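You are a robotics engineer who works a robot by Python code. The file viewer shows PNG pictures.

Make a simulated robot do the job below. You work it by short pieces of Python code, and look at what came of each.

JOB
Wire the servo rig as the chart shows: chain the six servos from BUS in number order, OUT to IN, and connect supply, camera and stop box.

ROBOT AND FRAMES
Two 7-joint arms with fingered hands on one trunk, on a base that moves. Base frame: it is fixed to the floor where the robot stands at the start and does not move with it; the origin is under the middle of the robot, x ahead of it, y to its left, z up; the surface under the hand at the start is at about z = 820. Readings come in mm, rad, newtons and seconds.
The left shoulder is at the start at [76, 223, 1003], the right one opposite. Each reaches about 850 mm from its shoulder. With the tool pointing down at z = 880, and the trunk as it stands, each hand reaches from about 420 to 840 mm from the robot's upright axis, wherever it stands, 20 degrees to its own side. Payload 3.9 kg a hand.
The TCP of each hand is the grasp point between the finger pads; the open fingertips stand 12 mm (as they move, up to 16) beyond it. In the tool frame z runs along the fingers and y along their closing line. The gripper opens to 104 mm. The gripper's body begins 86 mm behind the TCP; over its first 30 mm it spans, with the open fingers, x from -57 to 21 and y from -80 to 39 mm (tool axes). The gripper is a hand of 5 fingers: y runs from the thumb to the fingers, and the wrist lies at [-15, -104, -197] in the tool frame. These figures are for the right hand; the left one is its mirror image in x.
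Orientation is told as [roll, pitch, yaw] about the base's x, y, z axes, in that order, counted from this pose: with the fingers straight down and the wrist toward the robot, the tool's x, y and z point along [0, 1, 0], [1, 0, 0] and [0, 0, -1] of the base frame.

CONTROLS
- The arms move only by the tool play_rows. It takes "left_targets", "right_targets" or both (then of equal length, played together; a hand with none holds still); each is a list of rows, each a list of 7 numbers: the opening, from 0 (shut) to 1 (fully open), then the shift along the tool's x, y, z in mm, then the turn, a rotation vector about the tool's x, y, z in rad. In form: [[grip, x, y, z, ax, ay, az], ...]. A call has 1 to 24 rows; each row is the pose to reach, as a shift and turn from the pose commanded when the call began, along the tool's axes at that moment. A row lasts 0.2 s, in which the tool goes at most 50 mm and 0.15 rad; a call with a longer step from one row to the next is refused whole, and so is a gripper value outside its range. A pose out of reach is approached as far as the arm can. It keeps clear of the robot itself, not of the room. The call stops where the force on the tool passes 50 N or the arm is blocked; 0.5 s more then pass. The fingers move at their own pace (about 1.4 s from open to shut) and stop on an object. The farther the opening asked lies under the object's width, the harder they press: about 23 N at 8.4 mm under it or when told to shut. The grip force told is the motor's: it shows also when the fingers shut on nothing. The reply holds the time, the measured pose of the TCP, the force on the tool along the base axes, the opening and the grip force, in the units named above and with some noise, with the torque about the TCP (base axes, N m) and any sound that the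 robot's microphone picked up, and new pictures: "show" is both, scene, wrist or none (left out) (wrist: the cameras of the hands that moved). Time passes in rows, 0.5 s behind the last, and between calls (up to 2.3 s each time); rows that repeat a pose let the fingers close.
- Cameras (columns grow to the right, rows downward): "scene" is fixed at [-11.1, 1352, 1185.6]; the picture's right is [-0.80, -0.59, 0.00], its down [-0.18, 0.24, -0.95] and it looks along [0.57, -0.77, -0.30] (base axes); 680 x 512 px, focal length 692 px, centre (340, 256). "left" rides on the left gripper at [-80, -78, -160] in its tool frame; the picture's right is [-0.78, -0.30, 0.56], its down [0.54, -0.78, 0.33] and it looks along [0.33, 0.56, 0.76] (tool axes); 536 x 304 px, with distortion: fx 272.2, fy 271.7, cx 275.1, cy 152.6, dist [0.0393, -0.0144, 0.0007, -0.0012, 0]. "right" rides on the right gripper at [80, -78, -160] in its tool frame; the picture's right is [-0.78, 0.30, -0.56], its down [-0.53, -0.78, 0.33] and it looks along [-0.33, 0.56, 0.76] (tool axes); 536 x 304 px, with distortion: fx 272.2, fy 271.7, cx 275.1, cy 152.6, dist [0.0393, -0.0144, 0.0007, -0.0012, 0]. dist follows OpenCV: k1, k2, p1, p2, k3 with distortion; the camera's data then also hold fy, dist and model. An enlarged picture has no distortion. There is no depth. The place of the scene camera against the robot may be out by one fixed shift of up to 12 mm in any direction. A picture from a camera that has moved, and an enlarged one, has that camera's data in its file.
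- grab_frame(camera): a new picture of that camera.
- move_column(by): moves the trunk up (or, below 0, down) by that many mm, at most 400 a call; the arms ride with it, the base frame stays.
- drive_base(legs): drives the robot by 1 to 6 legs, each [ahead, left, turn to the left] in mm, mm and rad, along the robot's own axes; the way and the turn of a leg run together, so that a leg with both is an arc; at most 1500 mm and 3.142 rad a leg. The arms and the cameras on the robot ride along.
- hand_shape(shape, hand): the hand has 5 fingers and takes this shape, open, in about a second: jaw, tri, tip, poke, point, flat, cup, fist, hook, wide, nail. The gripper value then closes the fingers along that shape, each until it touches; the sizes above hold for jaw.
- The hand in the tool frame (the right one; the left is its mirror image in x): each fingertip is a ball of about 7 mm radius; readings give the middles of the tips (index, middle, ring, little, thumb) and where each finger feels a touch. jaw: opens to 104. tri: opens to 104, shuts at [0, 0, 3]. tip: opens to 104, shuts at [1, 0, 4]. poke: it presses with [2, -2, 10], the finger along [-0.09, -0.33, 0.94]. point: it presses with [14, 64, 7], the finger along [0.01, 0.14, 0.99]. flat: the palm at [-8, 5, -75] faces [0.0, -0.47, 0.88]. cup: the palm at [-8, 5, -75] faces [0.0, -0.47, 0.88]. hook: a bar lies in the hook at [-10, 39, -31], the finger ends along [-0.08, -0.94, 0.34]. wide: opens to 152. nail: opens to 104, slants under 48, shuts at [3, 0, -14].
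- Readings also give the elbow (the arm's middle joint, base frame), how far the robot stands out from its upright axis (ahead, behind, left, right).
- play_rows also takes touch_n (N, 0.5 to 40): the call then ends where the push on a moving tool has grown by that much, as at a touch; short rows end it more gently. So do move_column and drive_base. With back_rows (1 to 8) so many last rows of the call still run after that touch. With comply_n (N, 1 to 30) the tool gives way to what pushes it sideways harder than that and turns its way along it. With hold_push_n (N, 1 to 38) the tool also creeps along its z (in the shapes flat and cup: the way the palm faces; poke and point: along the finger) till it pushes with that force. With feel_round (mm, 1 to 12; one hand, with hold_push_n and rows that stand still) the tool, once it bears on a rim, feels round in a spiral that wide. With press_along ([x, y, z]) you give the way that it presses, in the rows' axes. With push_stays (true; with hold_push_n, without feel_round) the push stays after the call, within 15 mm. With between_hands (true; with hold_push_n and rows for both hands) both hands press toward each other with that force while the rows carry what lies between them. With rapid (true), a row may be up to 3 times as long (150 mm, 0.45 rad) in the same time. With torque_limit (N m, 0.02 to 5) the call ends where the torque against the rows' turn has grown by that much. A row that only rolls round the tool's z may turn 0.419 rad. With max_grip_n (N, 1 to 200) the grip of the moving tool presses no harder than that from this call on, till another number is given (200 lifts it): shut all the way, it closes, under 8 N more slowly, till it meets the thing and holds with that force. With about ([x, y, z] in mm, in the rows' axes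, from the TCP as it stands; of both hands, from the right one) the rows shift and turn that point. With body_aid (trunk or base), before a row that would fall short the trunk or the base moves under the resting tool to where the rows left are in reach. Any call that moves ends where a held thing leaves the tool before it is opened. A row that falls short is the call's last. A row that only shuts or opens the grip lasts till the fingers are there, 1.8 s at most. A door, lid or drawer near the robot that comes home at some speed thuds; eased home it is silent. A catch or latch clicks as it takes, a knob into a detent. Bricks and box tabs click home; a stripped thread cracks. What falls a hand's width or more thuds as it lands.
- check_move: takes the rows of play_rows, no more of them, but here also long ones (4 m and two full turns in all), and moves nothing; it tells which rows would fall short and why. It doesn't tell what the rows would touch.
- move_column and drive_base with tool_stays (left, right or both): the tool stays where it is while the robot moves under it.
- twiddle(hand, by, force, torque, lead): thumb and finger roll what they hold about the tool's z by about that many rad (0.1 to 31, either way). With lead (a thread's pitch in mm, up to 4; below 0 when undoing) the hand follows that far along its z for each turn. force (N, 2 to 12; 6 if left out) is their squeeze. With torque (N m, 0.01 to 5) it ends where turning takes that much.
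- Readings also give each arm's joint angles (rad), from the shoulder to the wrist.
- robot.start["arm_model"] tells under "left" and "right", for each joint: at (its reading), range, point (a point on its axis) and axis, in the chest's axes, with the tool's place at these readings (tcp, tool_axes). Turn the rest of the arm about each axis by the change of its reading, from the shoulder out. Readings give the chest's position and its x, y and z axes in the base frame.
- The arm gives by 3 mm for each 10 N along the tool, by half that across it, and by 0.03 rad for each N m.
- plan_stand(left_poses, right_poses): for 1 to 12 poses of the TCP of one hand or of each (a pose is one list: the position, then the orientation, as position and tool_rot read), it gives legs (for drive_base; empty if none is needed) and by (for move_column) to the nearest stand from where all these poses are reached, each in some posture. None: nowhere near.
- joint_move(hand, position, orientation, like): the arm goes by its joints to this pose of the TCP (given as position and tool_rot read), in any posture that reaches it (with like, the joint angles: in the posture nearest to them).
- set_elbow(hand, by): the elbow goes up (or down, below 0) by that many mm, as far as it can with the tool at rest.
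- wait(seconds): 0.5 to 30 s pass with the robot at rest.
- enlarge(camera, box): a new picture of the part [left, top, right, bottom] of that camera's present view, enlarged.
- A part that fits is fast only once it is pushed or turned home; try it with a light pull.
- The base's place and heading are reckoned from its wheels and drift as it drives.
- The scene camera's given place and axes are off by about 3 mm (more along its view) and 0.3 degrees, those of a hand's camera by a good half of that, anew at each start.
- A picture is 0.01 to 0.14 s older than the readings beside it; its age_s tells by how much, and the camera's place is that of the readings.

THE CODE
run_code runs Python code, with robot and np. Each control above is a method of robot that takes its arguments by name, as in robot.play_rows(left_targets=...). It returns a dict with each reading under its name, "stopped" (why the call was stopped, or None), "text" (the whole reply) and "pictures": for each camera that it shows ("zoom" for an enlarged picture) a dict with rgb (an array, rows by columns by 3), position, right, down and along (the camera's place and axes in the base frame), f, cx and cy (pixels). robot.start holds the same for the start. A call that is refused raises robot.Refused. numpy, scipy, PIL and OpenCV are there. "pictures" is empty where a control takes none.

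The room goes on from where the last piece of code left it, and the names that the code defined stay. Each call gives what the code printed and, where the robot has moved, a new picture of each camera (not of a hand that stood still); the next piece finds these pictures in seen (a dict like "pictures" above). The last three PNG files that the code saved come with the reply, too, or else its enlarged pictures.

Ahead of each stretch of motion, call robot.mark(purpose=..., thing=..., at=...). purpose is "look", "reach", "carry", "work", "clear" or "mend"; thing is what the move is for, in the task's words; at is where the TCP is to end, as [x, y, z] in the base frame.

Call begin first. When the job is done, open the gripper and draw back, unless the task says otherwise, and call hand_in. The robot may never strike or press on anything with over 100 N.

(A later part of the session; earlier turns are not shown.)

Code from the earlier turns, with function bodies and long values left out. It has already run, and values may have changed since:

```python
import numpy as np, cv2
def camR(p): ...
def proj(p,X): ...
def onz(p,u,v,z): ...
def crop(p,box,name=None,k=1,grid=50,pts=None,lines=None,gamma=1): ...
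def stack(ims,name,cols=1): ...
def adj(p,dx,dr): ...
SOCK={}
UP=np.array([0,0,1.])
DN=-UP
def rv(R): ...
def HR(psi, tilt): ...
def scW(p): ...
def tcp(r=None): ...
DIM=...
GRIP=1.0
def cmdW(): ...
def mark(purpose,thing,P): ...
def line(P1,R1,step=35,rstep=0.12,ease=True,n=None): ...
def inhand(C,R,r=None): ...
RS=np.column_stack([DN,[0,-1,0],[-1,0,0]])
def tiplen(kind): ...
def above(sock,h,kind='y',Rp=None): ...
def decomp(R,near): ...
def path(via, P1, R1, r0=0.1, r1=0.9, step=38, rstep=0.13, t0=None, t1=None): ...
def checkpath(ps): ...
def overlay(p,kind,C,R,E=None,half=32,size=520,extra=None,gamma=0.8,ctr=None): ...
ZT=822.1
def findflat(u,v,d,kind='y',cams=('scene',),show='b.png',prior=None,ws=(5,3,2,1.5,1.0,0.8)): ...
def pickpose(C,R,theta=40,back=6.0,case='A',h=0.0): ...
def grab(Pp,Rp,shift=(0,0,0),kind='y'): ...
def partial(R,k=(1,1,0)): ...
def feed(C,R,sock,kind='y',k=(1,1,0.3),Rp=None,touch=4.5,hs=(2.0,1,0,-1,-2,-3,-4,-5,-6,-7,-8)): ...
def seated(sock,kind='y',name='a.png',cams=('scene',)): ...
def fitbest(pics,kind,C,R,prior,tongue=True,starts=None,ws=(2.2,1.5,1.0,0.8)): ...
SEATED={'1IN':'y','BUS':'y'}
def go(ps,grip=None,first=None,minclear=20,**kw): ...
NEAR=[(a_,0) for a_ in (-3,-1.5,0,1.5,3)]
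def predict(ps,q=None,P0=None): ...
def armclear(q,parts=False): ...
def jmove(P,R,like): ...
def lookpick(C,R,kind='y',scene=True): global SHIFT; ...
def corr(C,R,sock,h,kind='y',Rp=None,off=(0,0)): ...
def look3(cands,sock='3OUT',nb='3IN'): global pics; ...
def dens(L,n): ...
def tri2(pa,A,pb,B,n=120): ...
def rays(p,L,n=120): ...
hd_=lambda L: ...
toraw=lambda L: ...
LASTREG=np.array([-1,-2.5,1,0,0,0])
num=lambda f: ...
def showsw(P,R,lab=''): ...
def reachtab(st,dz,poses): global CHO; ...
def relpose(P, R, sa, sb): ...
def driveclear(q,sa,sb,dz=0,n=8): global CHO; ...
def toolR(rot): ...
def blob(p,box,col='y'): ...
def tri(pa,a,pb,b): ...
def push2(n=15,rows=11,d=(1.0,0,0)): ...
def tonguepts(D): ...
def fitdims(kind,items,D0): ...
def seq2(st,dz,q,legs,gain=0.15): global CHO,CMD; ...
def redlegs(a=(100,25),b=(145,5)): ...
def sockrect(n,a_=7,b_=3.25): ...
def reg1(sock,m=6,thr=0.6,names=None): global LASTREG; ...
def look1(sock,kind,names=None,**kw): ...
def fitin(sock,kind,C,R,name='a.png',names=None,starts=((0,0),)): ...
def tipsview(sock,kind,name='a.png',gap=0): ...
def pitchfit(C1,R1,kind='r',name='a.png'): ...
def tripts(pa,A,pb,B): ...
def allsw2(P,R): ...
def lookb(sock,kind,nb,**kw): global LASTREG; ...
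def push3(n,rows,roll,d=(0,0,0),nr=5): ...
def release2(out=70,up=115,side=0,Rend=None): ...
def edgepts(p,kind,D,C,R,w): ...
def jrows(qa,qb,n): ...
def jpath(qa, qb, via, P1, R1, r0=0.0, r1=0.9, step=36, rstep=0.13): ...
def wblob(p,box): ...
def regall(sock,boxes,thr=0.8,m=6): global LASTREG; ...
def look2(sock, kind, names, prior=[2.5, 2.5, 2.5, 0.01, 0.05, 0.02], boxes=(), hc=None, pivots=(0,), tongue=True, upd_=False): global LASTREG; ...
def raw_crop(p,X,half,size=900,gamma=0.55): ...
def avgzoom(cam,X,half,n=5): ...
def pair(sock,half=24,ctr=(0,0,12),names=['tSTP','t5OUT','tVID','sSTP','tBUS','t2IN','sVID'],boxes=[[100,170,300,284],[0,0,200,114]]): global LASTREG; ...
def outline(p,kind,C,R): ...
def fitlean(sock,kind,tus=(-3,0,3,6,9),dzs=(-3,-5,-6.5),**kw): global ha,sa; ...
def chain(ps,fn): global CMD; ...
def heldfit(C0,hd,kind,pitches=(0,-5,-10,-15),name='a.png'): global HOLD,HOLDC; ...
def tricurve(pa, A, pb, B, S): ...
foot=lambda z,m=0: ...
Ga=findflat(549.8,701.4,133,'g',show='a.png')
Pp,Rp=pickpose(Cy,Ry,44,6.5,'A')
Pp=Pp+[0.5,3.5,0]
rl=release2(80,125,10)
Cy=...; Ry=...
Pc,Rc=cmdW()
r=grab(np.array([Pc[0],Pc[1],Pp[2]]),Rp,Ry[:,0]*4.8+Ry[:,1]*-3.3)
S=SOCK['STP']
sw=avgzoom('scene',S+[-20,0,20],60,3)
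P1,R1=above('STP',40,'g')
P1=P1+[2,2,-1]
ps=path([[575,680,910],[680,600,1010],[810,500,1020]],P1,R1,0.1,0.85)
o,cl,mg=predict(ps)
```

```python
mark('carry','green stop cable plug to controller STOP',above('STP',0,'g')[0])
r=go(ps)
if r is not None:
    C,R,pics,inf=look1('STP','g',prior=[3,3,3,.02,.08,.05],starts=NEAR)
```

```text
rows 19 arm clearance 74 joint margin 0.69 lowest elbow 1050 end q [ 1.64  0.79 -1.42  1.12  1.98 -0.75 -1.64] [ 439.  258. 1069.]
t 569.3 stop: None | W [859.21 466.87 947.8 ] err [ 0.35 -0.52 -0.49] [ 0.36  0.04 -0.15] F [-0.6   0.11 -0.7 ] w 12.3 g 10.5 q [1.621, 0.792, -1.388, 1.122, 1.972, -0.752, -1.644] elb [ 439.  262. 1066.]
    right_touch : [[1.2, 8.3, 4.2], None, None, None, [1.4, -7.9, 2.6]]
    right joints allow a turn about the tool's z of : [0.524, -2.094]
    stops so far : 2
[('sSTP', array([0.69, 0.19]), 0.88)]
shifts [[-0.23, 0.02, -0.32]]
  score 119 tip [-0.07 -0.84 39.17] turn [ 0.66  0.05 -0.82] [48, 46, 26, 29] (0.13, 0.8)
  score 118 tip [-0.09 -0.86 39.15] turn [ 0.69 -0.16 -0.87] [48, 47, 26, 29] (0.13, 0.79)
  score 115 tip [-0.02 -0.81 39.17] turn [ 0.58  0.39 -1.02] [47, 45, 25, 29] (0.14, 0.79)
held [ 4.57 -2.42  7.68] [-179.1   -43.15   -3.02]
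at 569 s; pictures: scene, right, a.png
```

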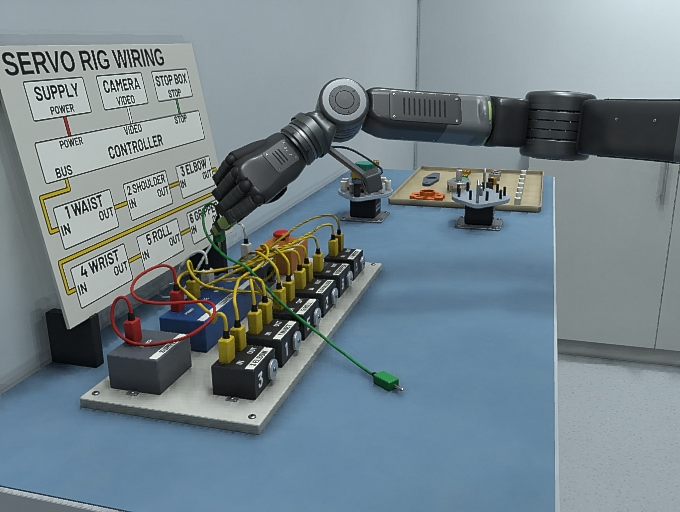

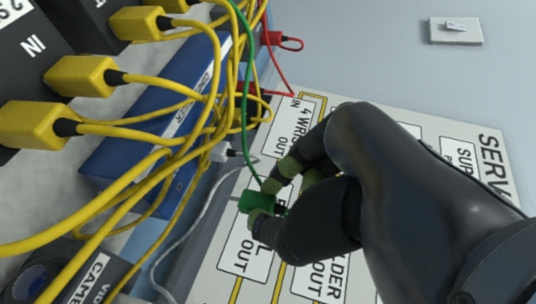

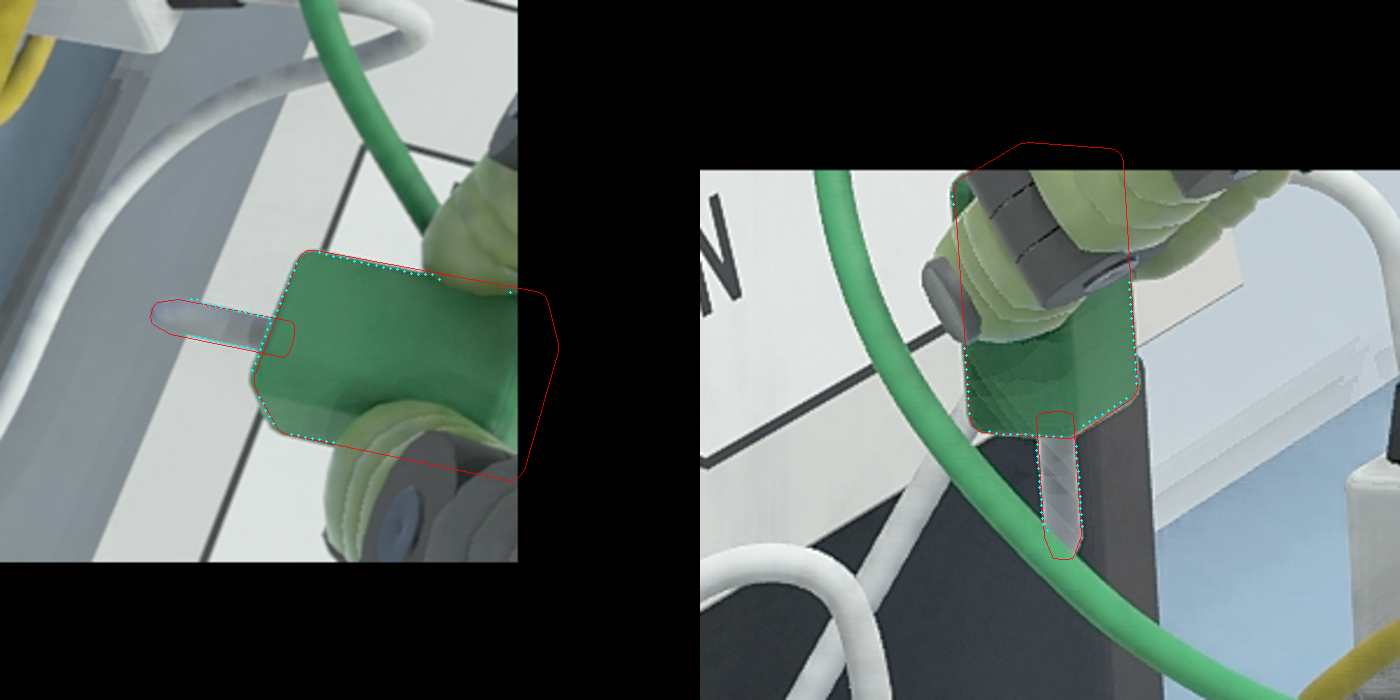

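```python
HOLD=inhand(C,R); p=pics[0]; HOLDC=(camR(p)@(C-p['position']),camR(p)@R)
sw=avgzoom('scene',S+[-20,5,25],60,3); hw_=adj(avgzoom('right',S+[-10,0,25],62,3),LASTREG[:3],LASTREG[3:])
crop(sw,[0,0,680,512],k=2.2,grid=50,gamma=.7,lines=[proj(sw,foot(0)),proj(sw,np.array([S,S+UP*39]))]).save('a.png'); crop(hw_,[0,0,hw_['rgb'].shape[1],hw_['rgb'].shape[0]],k=2.8,grid=50,gamma=.7,lines=[proj(hw_,foot(0)),proj(hw_,np.array([S,S+UP*39]))]).save('b.png')
```

```text
at 569 s; pictures: a.png, b.png
```

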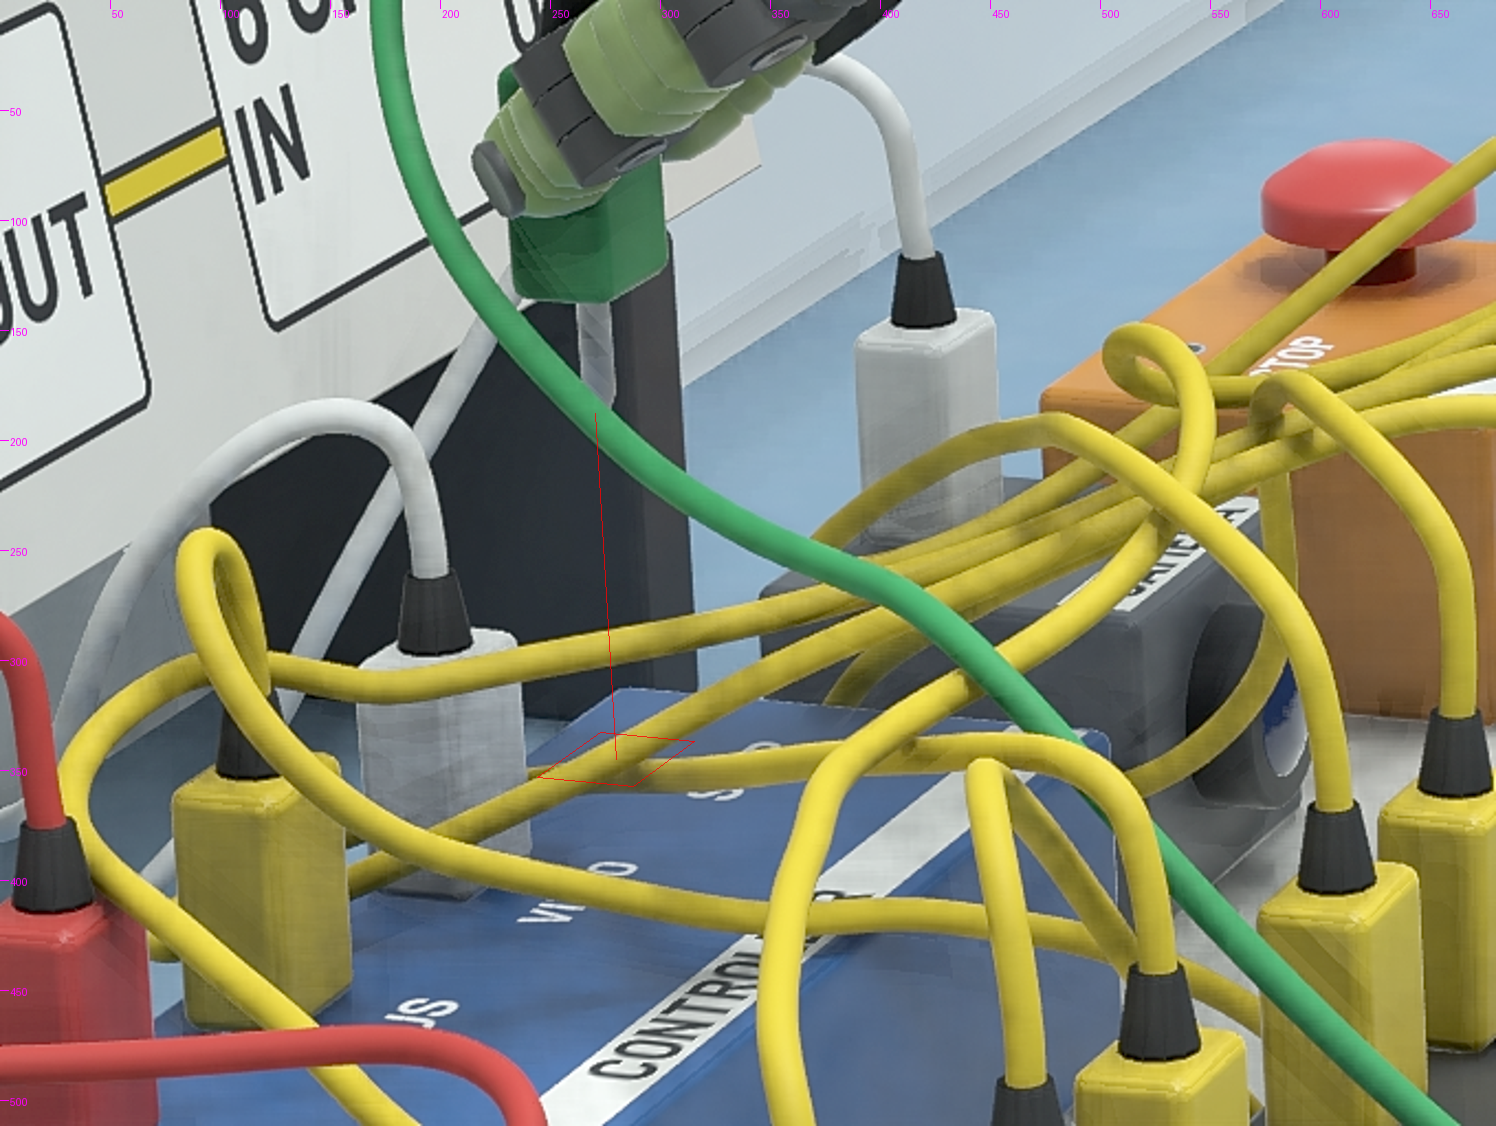

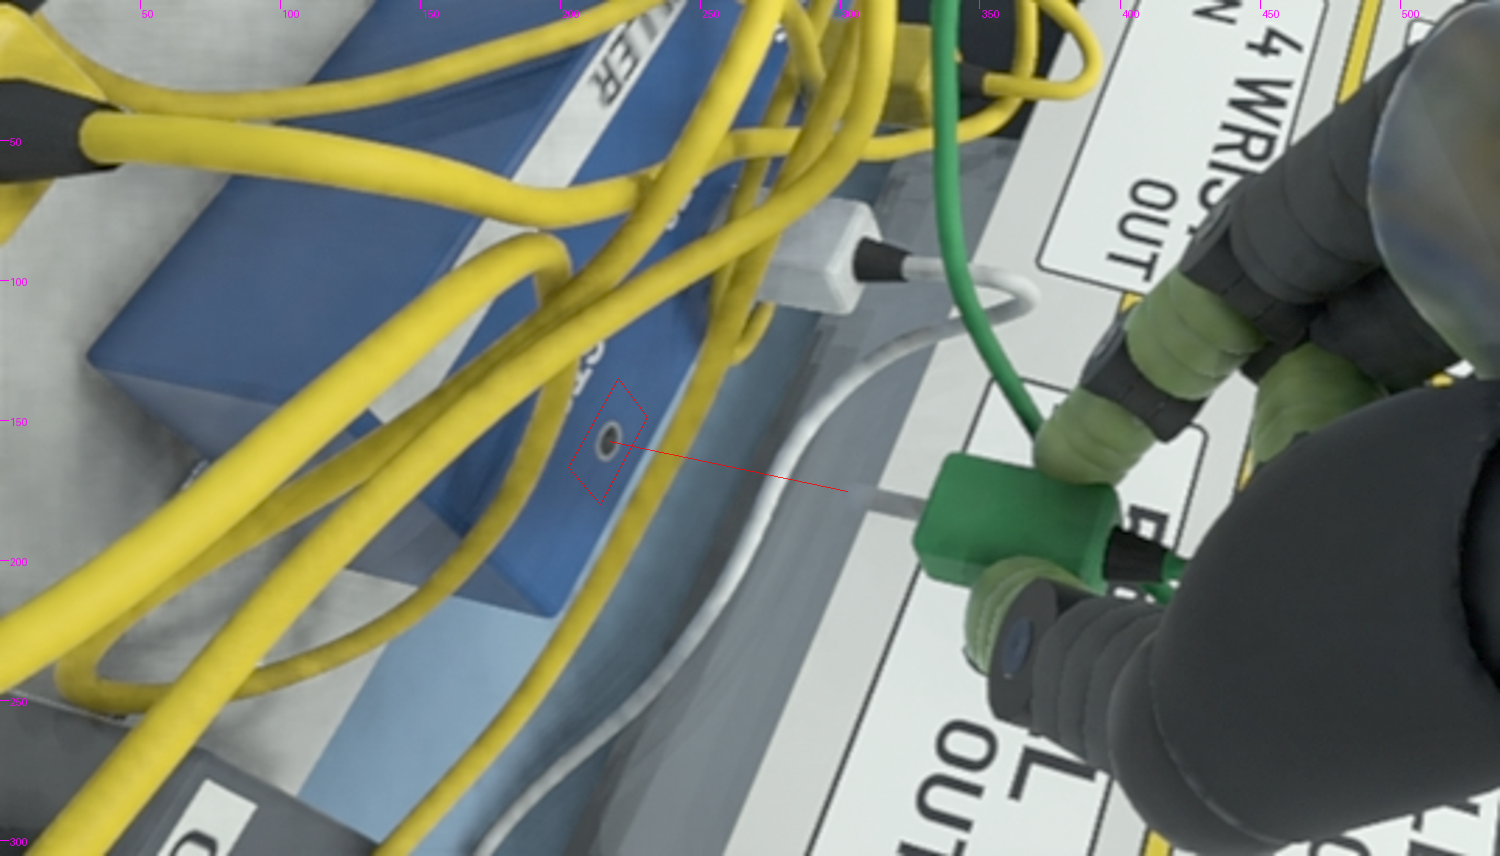

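```python
A_=np.array([(400,840),(480,760),(560,650),(620,540),(660,465),(710,370),(750,260),(790,170),(835,90)])/2.8
B_=np.array([(825,530),(880,482),(960,445),(1050,428),(1130,470),(1200,530),(1270,600)])/2.2
print(tricurve(hw_,A_,sw,B_,S)[::4].round(1))
A_=np.array([(1040,435),(1000,365),(965,300),(950,220),(945,100),(945,5)])/2.8
B_=np.array([(385,30),(400,130),(450,250),(520,340),(600,425),(700,495),(800,550),(900,595)])/2.2
print('green'); print(tricurve(hw_,A_,sw,B_,S)[::6].round(1))
```

```text
[[-28.4 -61.5  20.9]
 [-28.  -57.9  22.5]
 [-27.5 -53.9  23.6]
 [-26.9 -49.8  24.5]
 [-26.9 -45.5  25.5]
 [-27.2 -41.1  26.4]
 [-28.3 -36.8  27.6]
 [-30.2 -32.6  29. ]
 [-32.6 -28.4  30.6]
 [-35.  -24.2  32.1]
 [-37.2 -20.   33.6]
 [-39.3 -15.7  35.1]
 [-41.5 -11.5  36.6]
 [-44.3  -7.5  38.3]
 [-48.2  -4.   40. ]
 [-51.8  -0.4  41.5]
 [-54.7   3.5  42.8]
 [-57.2   7.6  44.1]
 [-59.4  11.8  45.4]
 [-61.5  16.1  46.8]]
green
[[  6.5  17.8  61.2]
 [  2.8  20.1  58.4]
 [ -1.2  22.3  55.8]
 [ -5.3  24.3  53.1]
 [ -9.4  26.3  50.5]
 [-13.2  28.9  48.9]
 [-17.3  31.7  47.7]
 [-21.3  34.7  46.9]
 [-25.2  37.6  46.5]
 [-29.1  40.6  46.1]
 [-33.   43.5  45.8]
 [-36.9  46.3  45.5]
 [-40.5  49.2  45.4]
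 [-44.3  52.   45.3]]
at 569 s; pictures: none, as the robot has not moved
```

```python
Rp_=partial(R,(.8,.9,.0))
r=go(line(*corr(C,R,'STP',3,'g',Rp=Rp_),n=6),touch_n=5)
KW=dict(names=['tSTP','sSTP','t2IN','t2OUT','t6IN','tCAM','sCAM','t5OUT'],boxes=[[0,0,220,170],[100,170,330,300]])
ha,sa=pair('STP',ctr=(0,0,18),half=28,**KW)
C,R=ha['position']+camR(ha).T@HOLDC[0],camR(ha).T@HOLDC[1]; print('tip',C+R[:,0]*tiplen('g')-S)
outs=fitbest([ha,sa],'g',C,R,[1.5,1.5,1.5,.01,.04,.02],True,starts=[(a_,0) for a_ in (-2,0,2)],ws=(1.5,1,.7,.5))
for sc,c_,r_,inf,_ in outs[:4]: print('  score',round(sc),'tip',c_+r_[:,0]*tiplen('g')-S,'turn',np.degrees(rv(RS@r_.T)),inf['n'],inf['med'])
_,C,R,inf,Es=outs[0]; ha['E'],sa['E']=Es
stack([overlay(q,'g',C,R,half=28,size=800,gamma=.65,extra=[sockrect('STP')],ctr=S+[0,0,18]) for q in (ha,sa)],'a.png',cols=2)
```

```text
rows 6 arm clearance 69 joint margin 0.87 lowest elbow 1047 end q [ 1.55  0.79 -1.38  1.11  1.99 -0.7  -1.7 ] [ 438.  257. 1047.]
t 571.4 stop: None | W [861.04 466.62 912.9 ] err [ 1.73 -0.76  1.24] [-0.24  0.06  0.12] F [ 0.69 -0.15  0.  ] w 12.1 g 9.8 q [1.541, 0.789, -1.363, 1.119, 1.979, -0.709, -1.691] elb [ 438.  259. 1046.]
    right_touch : [[1.8, 7.3, 4.7], None, None, None, [0.2, -8.5, 3.1]]
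    right joints allow a turn about the tool's z of : [0.524, -2.094]
    stops so far : 2
reg [('t2IN', [0.6, -0.6]), ('t2OUT', [0.6, -0.0])] [-1.52 -0.77  1.8  -0.06  0.1   0.79] 0.04
tip [-1.29 -0.85  4.74]
  score 102 tip [-0.91 -0.24  4.56] turn [-0.4   0.16 -0.93] [19, 46, 25, 16] (0.07, 0.96)
  score 100 tip [-0.86 -0.2   4.55] turn [-0.65  0.47 -1.12] [20, 42, 24, 16] (0.08, 0.98)
  score 96 tip [-1.67 -0.53  4.6 ] turn [ 0.35 -2.09 -0.92] [19, 43, 28, 16] (0.12, 0.91)
at 571 s; pictures: scene, right, a.png
```

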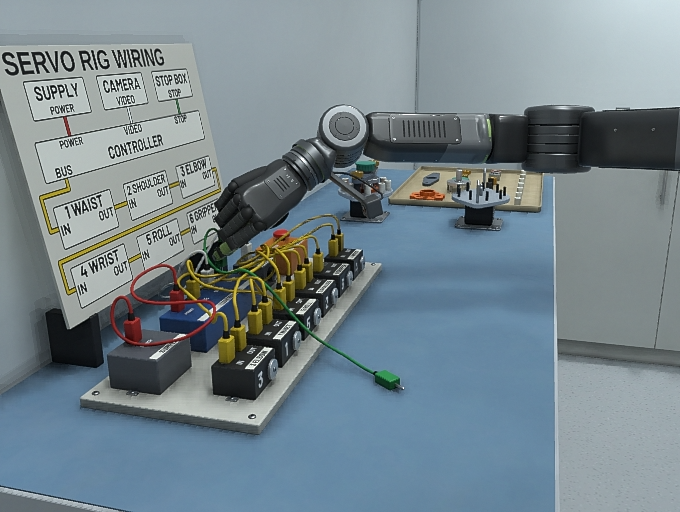

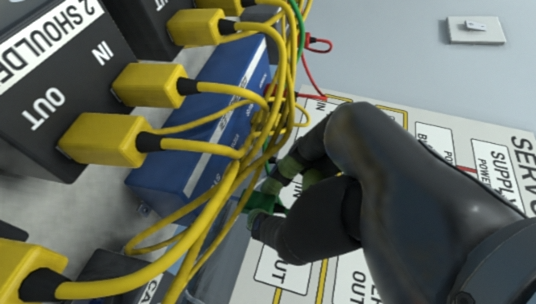

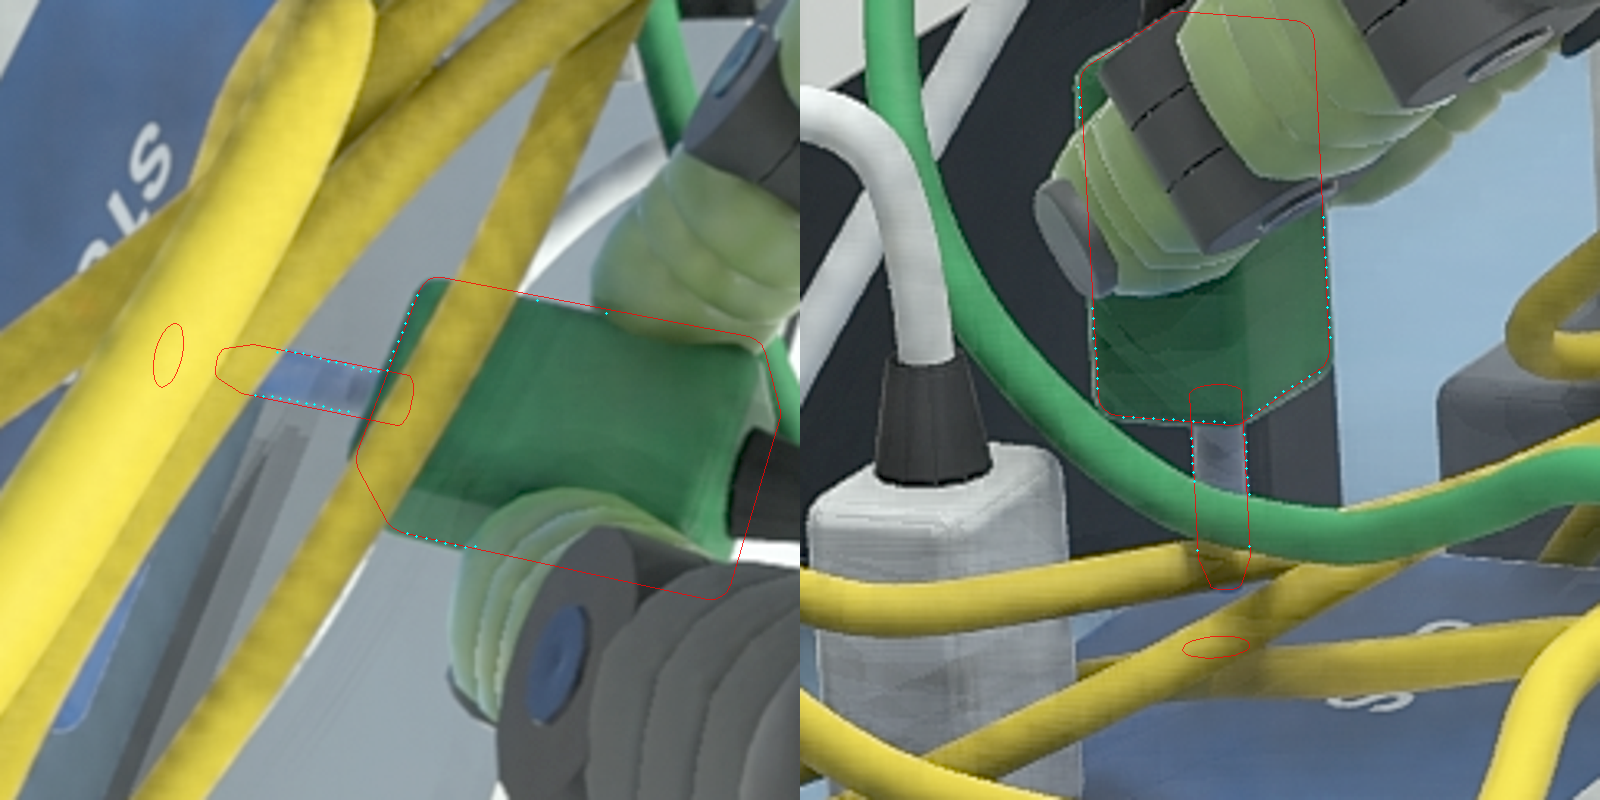

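```python
mark('work','green stop cable plug into controller STOP',tcp()[0]+DN*18)
d=feed(C,R,'STP','g',k=(.5,.5,0),hs=(3,2,1,0,-1,-2,-3.5,-5,-6.5,-8,-9.5,-11,-12.5,-14))
C1,R1=fitlean('STP','g',tus=(-3,0,4),dzs=(max(d,-13),max(d,-13)+1.5),**KW)
```

```text
t 574.7 stop: stopped in row 14 (right hand): the force on the tool changed by as much as was asked; the commanded pose now lies on the row's line, as far along as the tool got | W [859.14 466.68 898.5 ] err [-2.85 -0.31  4.17] [ 0.2  -0.14 -0.  ] F [-0.28  0.1   2.  ] w 11.2 g 22.8 q [1.534, 0.787, -1.391, 1.11, 2.011, -0.679, -1.719] elb [ 438.  258. 1044.]
    right_touch : [[0.6, 9.0, 4.2], None, None, None, [0.2, -7.3, 2.1]]
    right joints allow a turn about the tool's z of : [0.524, -2.094]
    stops so far : 2
    stopped in row 14 (right hand) : the force on the tool changed by as much as was asked; the commanded pose now lies on the row's line, as far along as the tool got
depth by arm -9.8
reg [('tSTP', [0.2, -0.0]), ('t2IN', [-0.1, -0.2]), ('t2OUT', [-0.2, -0.1]), ('tSTP', [0.2, -0.1])] [0.27 0.04 0.16 0.04 1.65 0.73] 0.04
  score 32 tip [ 0.33  0.28 -7.85] turn [-0.08  0.43 -0.07] [16, 19, 0, 0] (0.04, 0.91)
  score 31 tip [ 0.21  1.22 -7.74] turn [-2.99 -0.33 -0.13] [16, 19, 0, 0] (0.05, 0.89)
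  score 28 tip [-0.04 -0.66 -8.18] turn [ 3.43  0.09 -0.12] [13, 19, 0, 0] (0.15, 0.88)
  score 23 tip [ 0.88  0.41 -9.58] turn [-2.44  0.35  0.54] [6, 18, 0, 0] (0.04, 0.96)
index, thumb [array([-0.4, 13.8, 22. ]), array([ -0.6, -10.1,  23.5])]
at 575 s; pictures: scene, right, a.png
```

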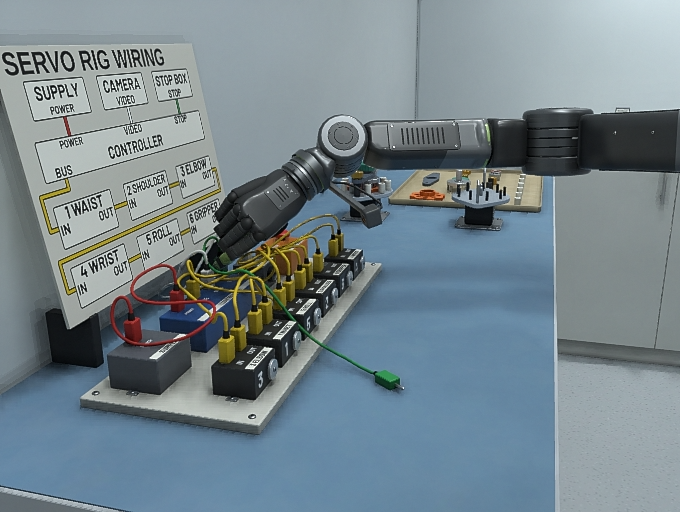

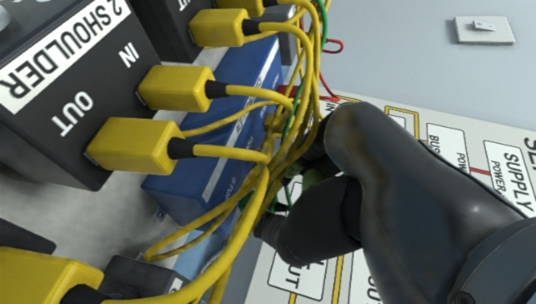

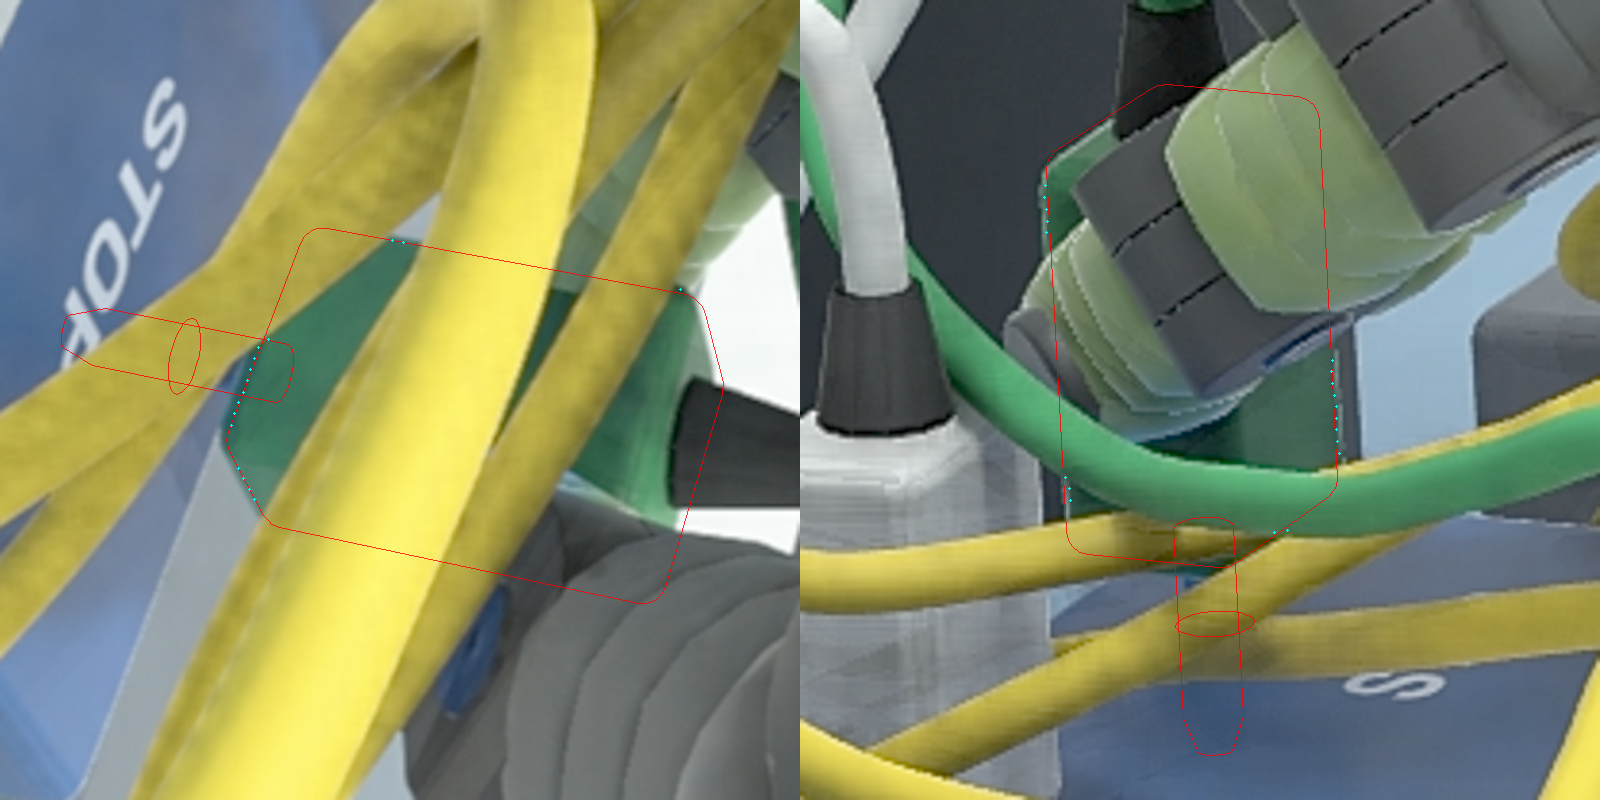

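```python
r=push3(11,7,9,(0.3,-2.0,0),nr=4)
C1,R1=fitlean('STP','g',tus=(-3,0,4),dzs=(-10,-12,-14),**KW)
```

```text
t 576.6 stop: None | W [859.38 465.32 895.8 ] err [-0.16  0.73 -2.81] [-0.27 -0.29 -0.02] F [-1.95  1.36  7.6 ] w 9.5 g 23.4 q [1.489, 0.82, -1.382, 1.171, 2.004, -0.546, -1.6] elb [ 430.  251. 1035.]
    right_mean force : [-1.37, -0.2, 8.52]
    right_touch : [[-0.1, 8.0, 4.4], None, None, None, [-3.3, -6.8, 2.1]]
    right joints allow a turn about the tool's z of : [0.349, -2.269]
    stops so far : 2
[0.6, 13.1, 4.3] [-3.3, -10.3, 1.7]
reg [('t2IN', [-0.7, -0.8])] [ 0.27  0.33  0.53  0.11 -0.11  0.01] 0.0
  score 23 tip [-0.27 -1.24 -9.71] turn [ 5.41 -0.59 -0.58] [3, 22, 0, 0] (0.2, 0.92)
  score 21 tip [  0.27   0.07 -10.34] turn [ 0.42 -0.62  0.06] [5, 20, 0, 0] (0.06, 0.84)
  score 19 tip [  0.83   0.5  -10.74] turn [-2.24  0.44  0.05] [6, 16, 0, 0] (0.09, 0.86)
  score 16 tip [  0.67   0.35 -11.03] turn [-3.12 -0.42 -0.13] [1, 15, 0, 0] (0.05, 1.0)
index, thumb [array([ 1.8, 13.2, 20.9]), array([ -0.1, -10.6,  22.2])]
at 577 s; pictures: scene, right, a.png
```

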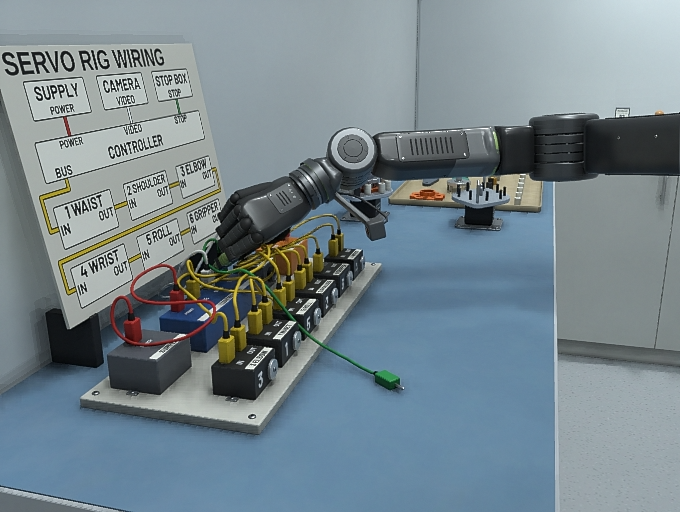

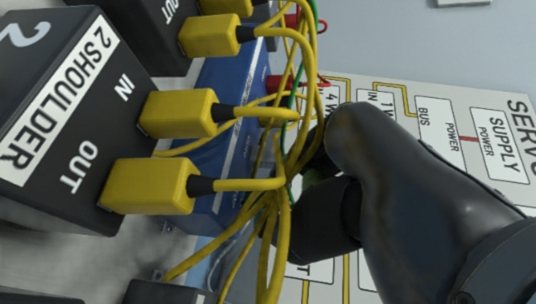

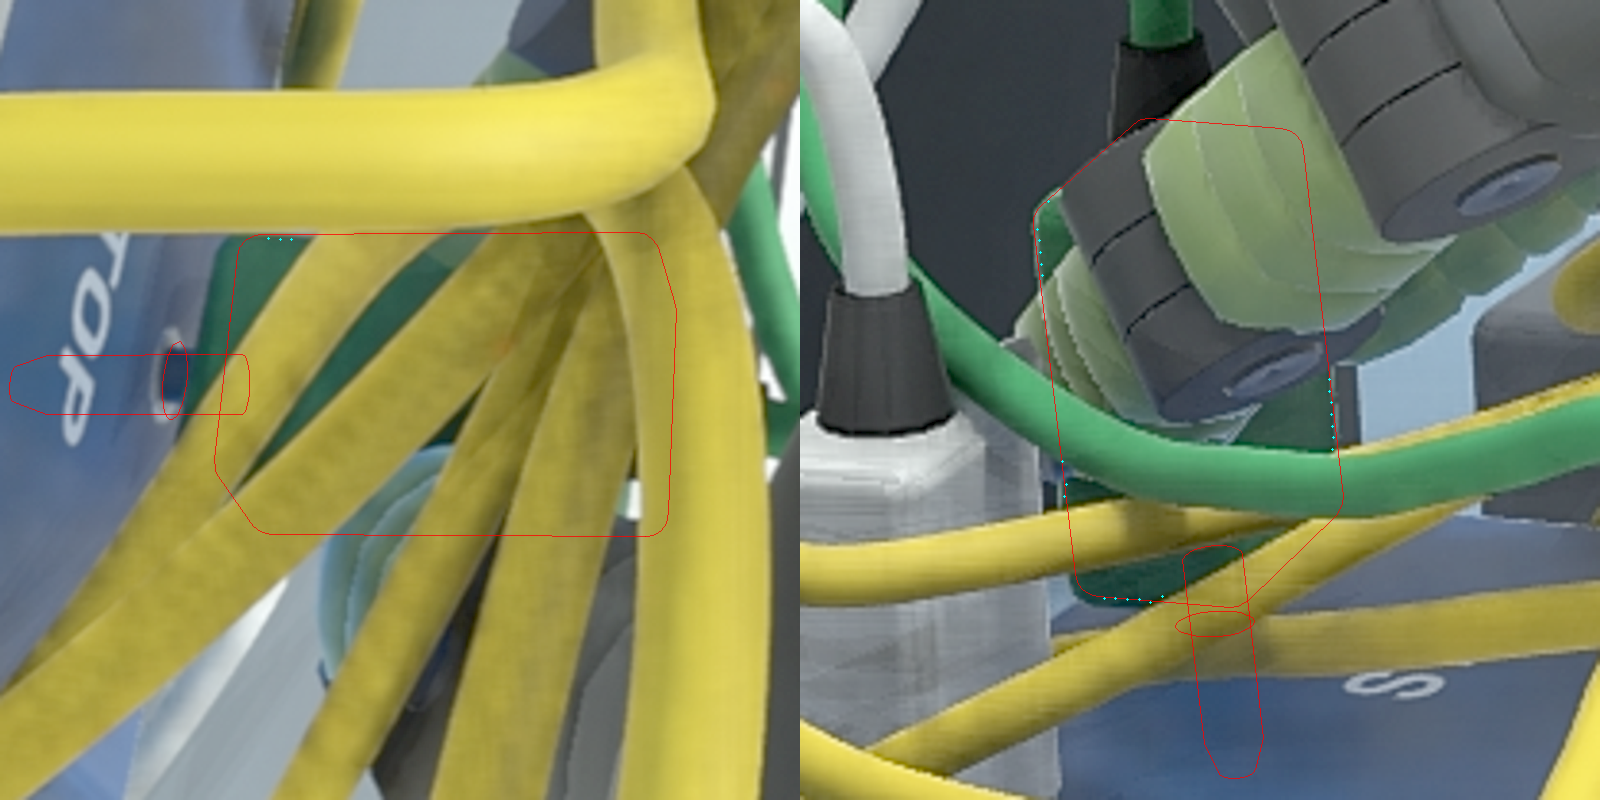

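```python
r=push3(18,9,4,(0,-1.2,0),nr=3)
ha,sa=pair('STP',**KW); Cs=S+UP*DIM['g'][0]/2
stack([overlay(q,'g',Cs,RS,half=24,size=800,gamma=.6,extra=[sockrect('STP')],ctr=S+[0,0,12]) for q in (ha,sa)],'a.png',cols=2)
```

```text
t 578.6 stop: None | W [857.99 467.32 888.1 ] err [-1.43  3.25 -7.74] [ 0.59 -0.44  0.09] F [-6.27 -0.25 16.6 ] w 9.5 g 22.7 q [1.449, 0.831, -1.367, 1.19, 2.011, -0.476, -1.566] elb [ 426.  246. 1025.]
    right_mean force : [-4.69, -1.53, 15.59]
    right_touch : [[-0.2, 10.2, 4.4], None, None, None, [-4.6, -6.1, 2.9]]
    right joints allow a turn about the tool's z of : [0.349, -2.443]
    heard : snap
    stops so far : 2
[0.4, 12.5, 4.4] [-6.1, -10.3, 0.8]
reg [('t2IN', [-2.1, -1.9])] [ 0.59  0.6   1.38  0.2  -0.23  0.02] 0.0
at 579 s; pictures: scene, right, a.png
```

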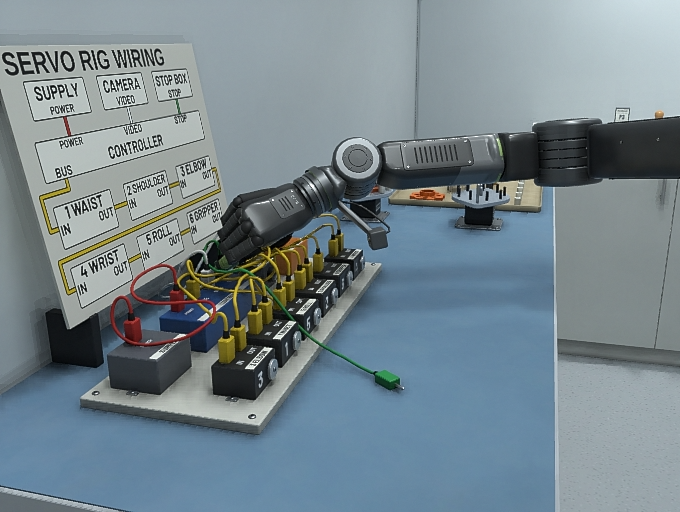

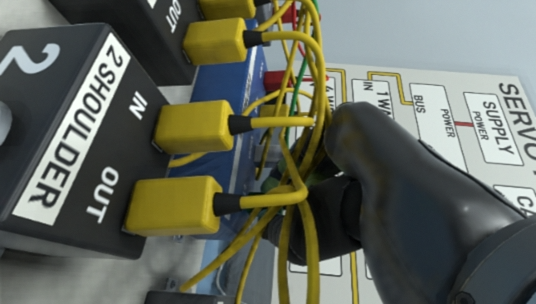

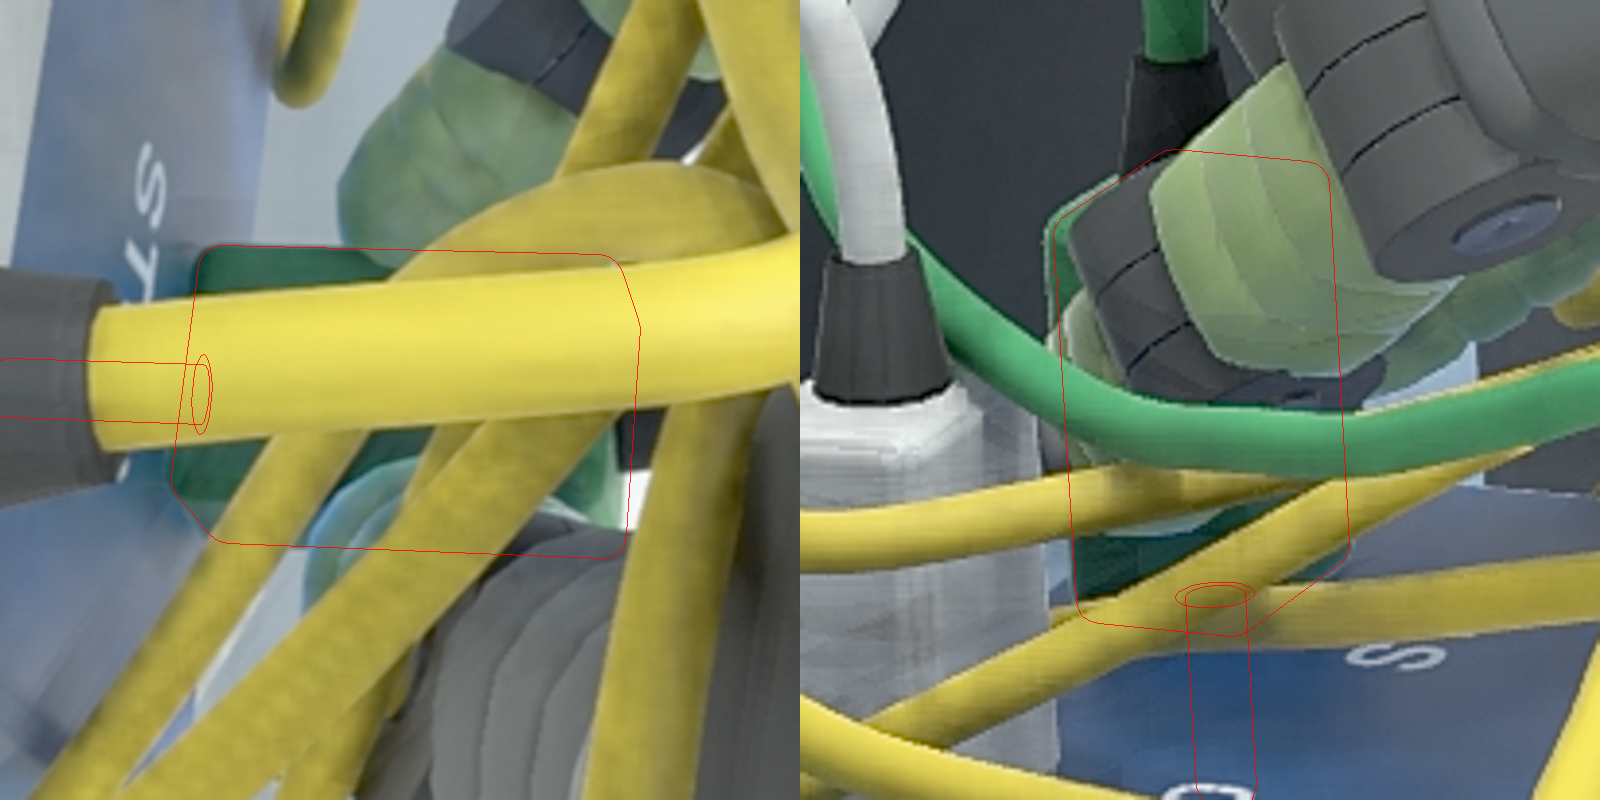

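```python
SEATED['STP']='g'
pic=scW(robot.grab_frame(camera='scene')['pictures']['scene']); X=onz(pic,386,380,ZT+6); print(X)
Cy,Ry=findflat(X[0],X[1],143,'g')
rl=release2(80,125,0)
for th in (40,42,44):
    Pp,Rp=pickpose(Cy,Ry,th,6.5,'A'); print(th,Pp,[(nm,(Pp+Rp@np.array(x)).round().tolist()) for nm,x in [('heel',[-58,-20,-129]),('knuckle',[-58,30,-70]),('heel2',[-58,-60,-129]),('wrist',[-15,-104,-197])]])
    p2=chain(rl,lambda:path([[680,545,1015],Pp+[8,-8,90]],Pp,Rp,0.0,0.8)); 
    o,cl,mg=predict(rl+p2); print(len(p2),checkpath(rl+p2)[:200],'clear',[round(armclear(q)) for q,e in o],round(mg,2),o[-1])
# the last socket: how near does the hand come to the button?
for tilt in (-46,):
  for hd in (180,165,150):
    Rt=HR(hd,tilt); P_=SOCK['SBX']+UP*22-Rt@np.array([0,0,3.5])
    print(hd,[(nm,(P_+Rt@np.array(x)-[847,272,897]).round().tolist()) for nm,x in [('thumbtip',[0,-13,2]),('thumbIP',[2,-24,-18]),('thumbMP',[5,-40,-45]),('thenar',[8,-45,-70])]])
```

```text
[601.99 605.07 828.1 ]
plug [600.76 603.82 827.75] 143.2 [79, 13] (0.05, 0.96)
40 [608.6  597.33 833.89] [('heel', [699.0, 505.0, 895.0]), ('knuckle', [698.0, 568.0, 850.0]), ('heel2', [675.0, 473.0, 895.0]), ('wrist', [657.0, 431.0, 975.0])]
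15 every row is in reach clear [41, 48, 59, 82, 115, 154, 195, 202, 212, 218, 222, 222, 221, 214, 200, 181, 157, 128, 95, 59, 32, 20] 0.52 (array([ 1.49,  0.84, -1.59,  1.48,  2.33, -0.94, -0.34]), array([ 421.75,  244.09, 1034.26]))
42 [608.7  597.26 833.76] [('heel', [700.0, 504.0, 891.0]), ('knuckle', [699.0, 567.0, 847.0]), ('heel2', [676.0, 472.0, 891.0]), ('wrist', [661.0, 428.0, 970.0])]
16 every row is in reach clear [41, 48, 59, 82, 115, 154, 195, 202, 211, 217, 221, 222, 221, 217, 207, 192, 171, 146, 118, 85, 51, 27, 15] 0.49 (array([ 1.47,  0.84, -1.57,  1.45,  2.36, -0.96, -0.35]), array([ 422.26,  245.78, 1029.67]))
44 [608.79 597.19 833.62] [('heel', [702.0, 502.0, 886.0]), ('knuckle', [699.0, 567.0, 844.0]), ('heel2', [678.0, 470.0, 886.0]), ('wrist', [665.0, 425.0, 965.0])]
16 every row is in reach clear [41, 48, 59, 82, 115, 154, 195, 202, 211, 217, 221, 222, 221, 217, 206, 190, 169, 144, 114, 82, 46, 22, 11] 0.46 (array([ 1.45,  0.83, -1.56,  1.42,  2.39, -0.98, -0.36]), array([ 422.78,  247.61, 1025.04]))
180 [('thumbtip', [14.0, 19.0, -1.0]), ('thumbIP', [-2.0, 8.0, 12.0]), ('thumbMP', [-24.0, -8.0, 28.0]), ('thenar', [-44.0, -13.0, 44.0])]
165 [('thumbtip', [10.0, 20.0, -1.0]), ('thumbIP', [-8.0, 13.0, 12.0]), ('thumbMP', [-33.0, 3.0, 28.0]), ('thenar', [-53.0, 4.0, 44.0])]
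150 [('thumbtip', [7.0, 21.0, -1.0]), ('thumbIP', [-12.0, 20.0, 12.0]), ('thumbMP', [-39.0, 17.0, 28.0]), ('thenar', [-58.0, 22.0, 44.0])]
at 579 s; pictures: scene, b.png
```

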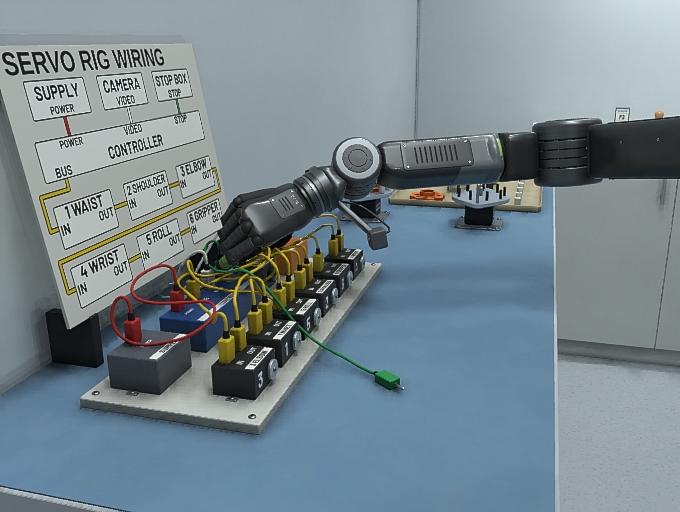

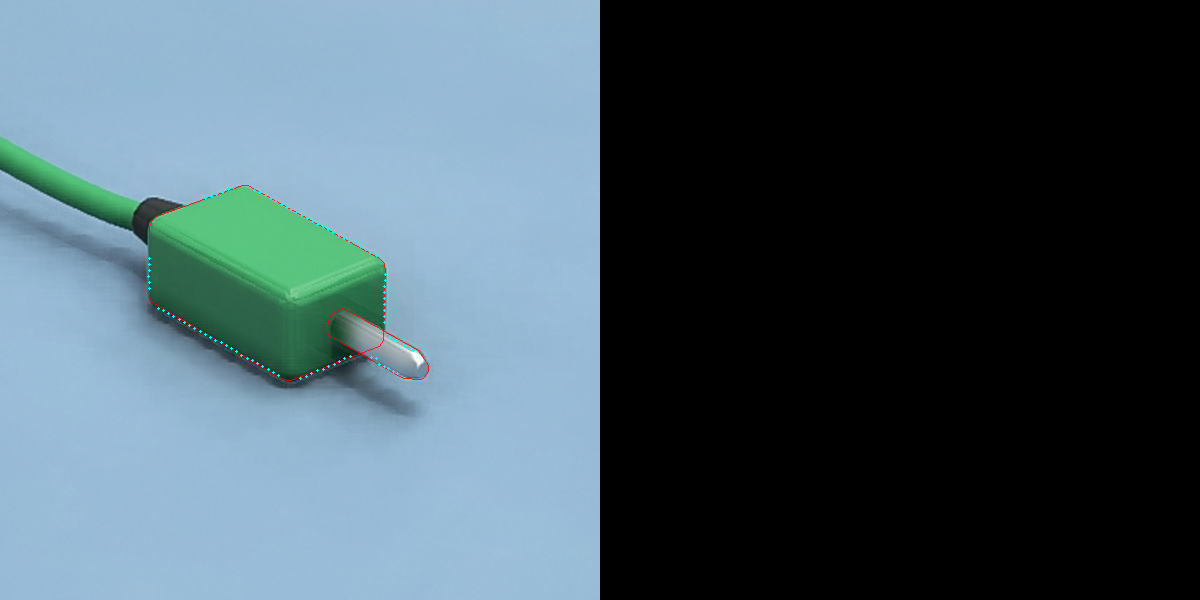

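```python
Pp,Rp=pickpose(Cy,Ry,44,7.5,'A'); Pp=Pp+[-1.5,5,0]
rl=release2(80,125,5)
mark('clear','green stop cable plug in controller STOP',rl[-1][0])
r=go(rl,grip=[0.17,0.18,0.19,0.2,0.21,0.22,0.23],minclear=5)
if r is not None and not r['stopped']:
    mark('reach','free plug of the green stop cable',Pp)
    r=go(path([[680,545,1015],Pp+[8,-8,90]],Pp+UP*17,Rp,0.0,0.8),grip=0.23,minclear=10)
    if r is not None:
        g,_=seated('STP','g',name='b.png')
        Cy,Ry=lookpick(Cy,Ry,'g')
```

```text
rows 7 arm clearance 41 joint margin 0.86 lowest elbow 1032 end q [ 1.83  0.96 -1.46  1.45  1.88 -0.9  -1.3 ] [ 399.  217. 1111.]
t 581.2 stop: None | W [ 779.61  470.95 1009.9 ] err [  4.11  -1.37 -13.16] [-0.74  0.86 -0.4 ] F [-0.2   0.61  0.3 ] w 22.3 g 0.0 q [1.799, 0.949, -1.44, 1.454, 1.852, -0.901, -1.283] elb [ 407.  220. 1103.]
    right joints allow a turn about the tool's z of : [0.524, -2.269]
    stops so far : 2
rows 16 arm clearance 23 joint margin 0.48 lowest elbow 1029 end q [ 1.48  0.83 -1.54  1.46  2.36 -0.98 -0.3 ] [ 424.  246. 1029.]
t 584.9 stop: None | W [606.6  602.72 851.9 ] err [-1.49  1.13  1.28] [ 0.24 -0.25  0.44] F [-1.09 -0.35 -0.3 ] w 22.4 g 0.0 q [1.51, 0.84, -1.578, 1.473, 2.396, -0.97, -0.323] elb [ 428.  245. 1033.]
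    right joints allow a turn about the tool's z of : [2.967, -1.396]
    stops so far : 2
STP gap 0.34 [48, 0] (0.08, 0.88)
scene sees plug at [600.73 603.78 827.76] 142.7 [79, 0] (0.06, 1.0)
hand camera sees plug at [599.59 608.22 827.75] 141.8 [59, 0] (0.14, 0.8)
pinch point in plug axes by hand camera [-6.78  3.76 21.86] heading error 1.8
at 585 s; pictures: scene, right, b.png, a.png
```

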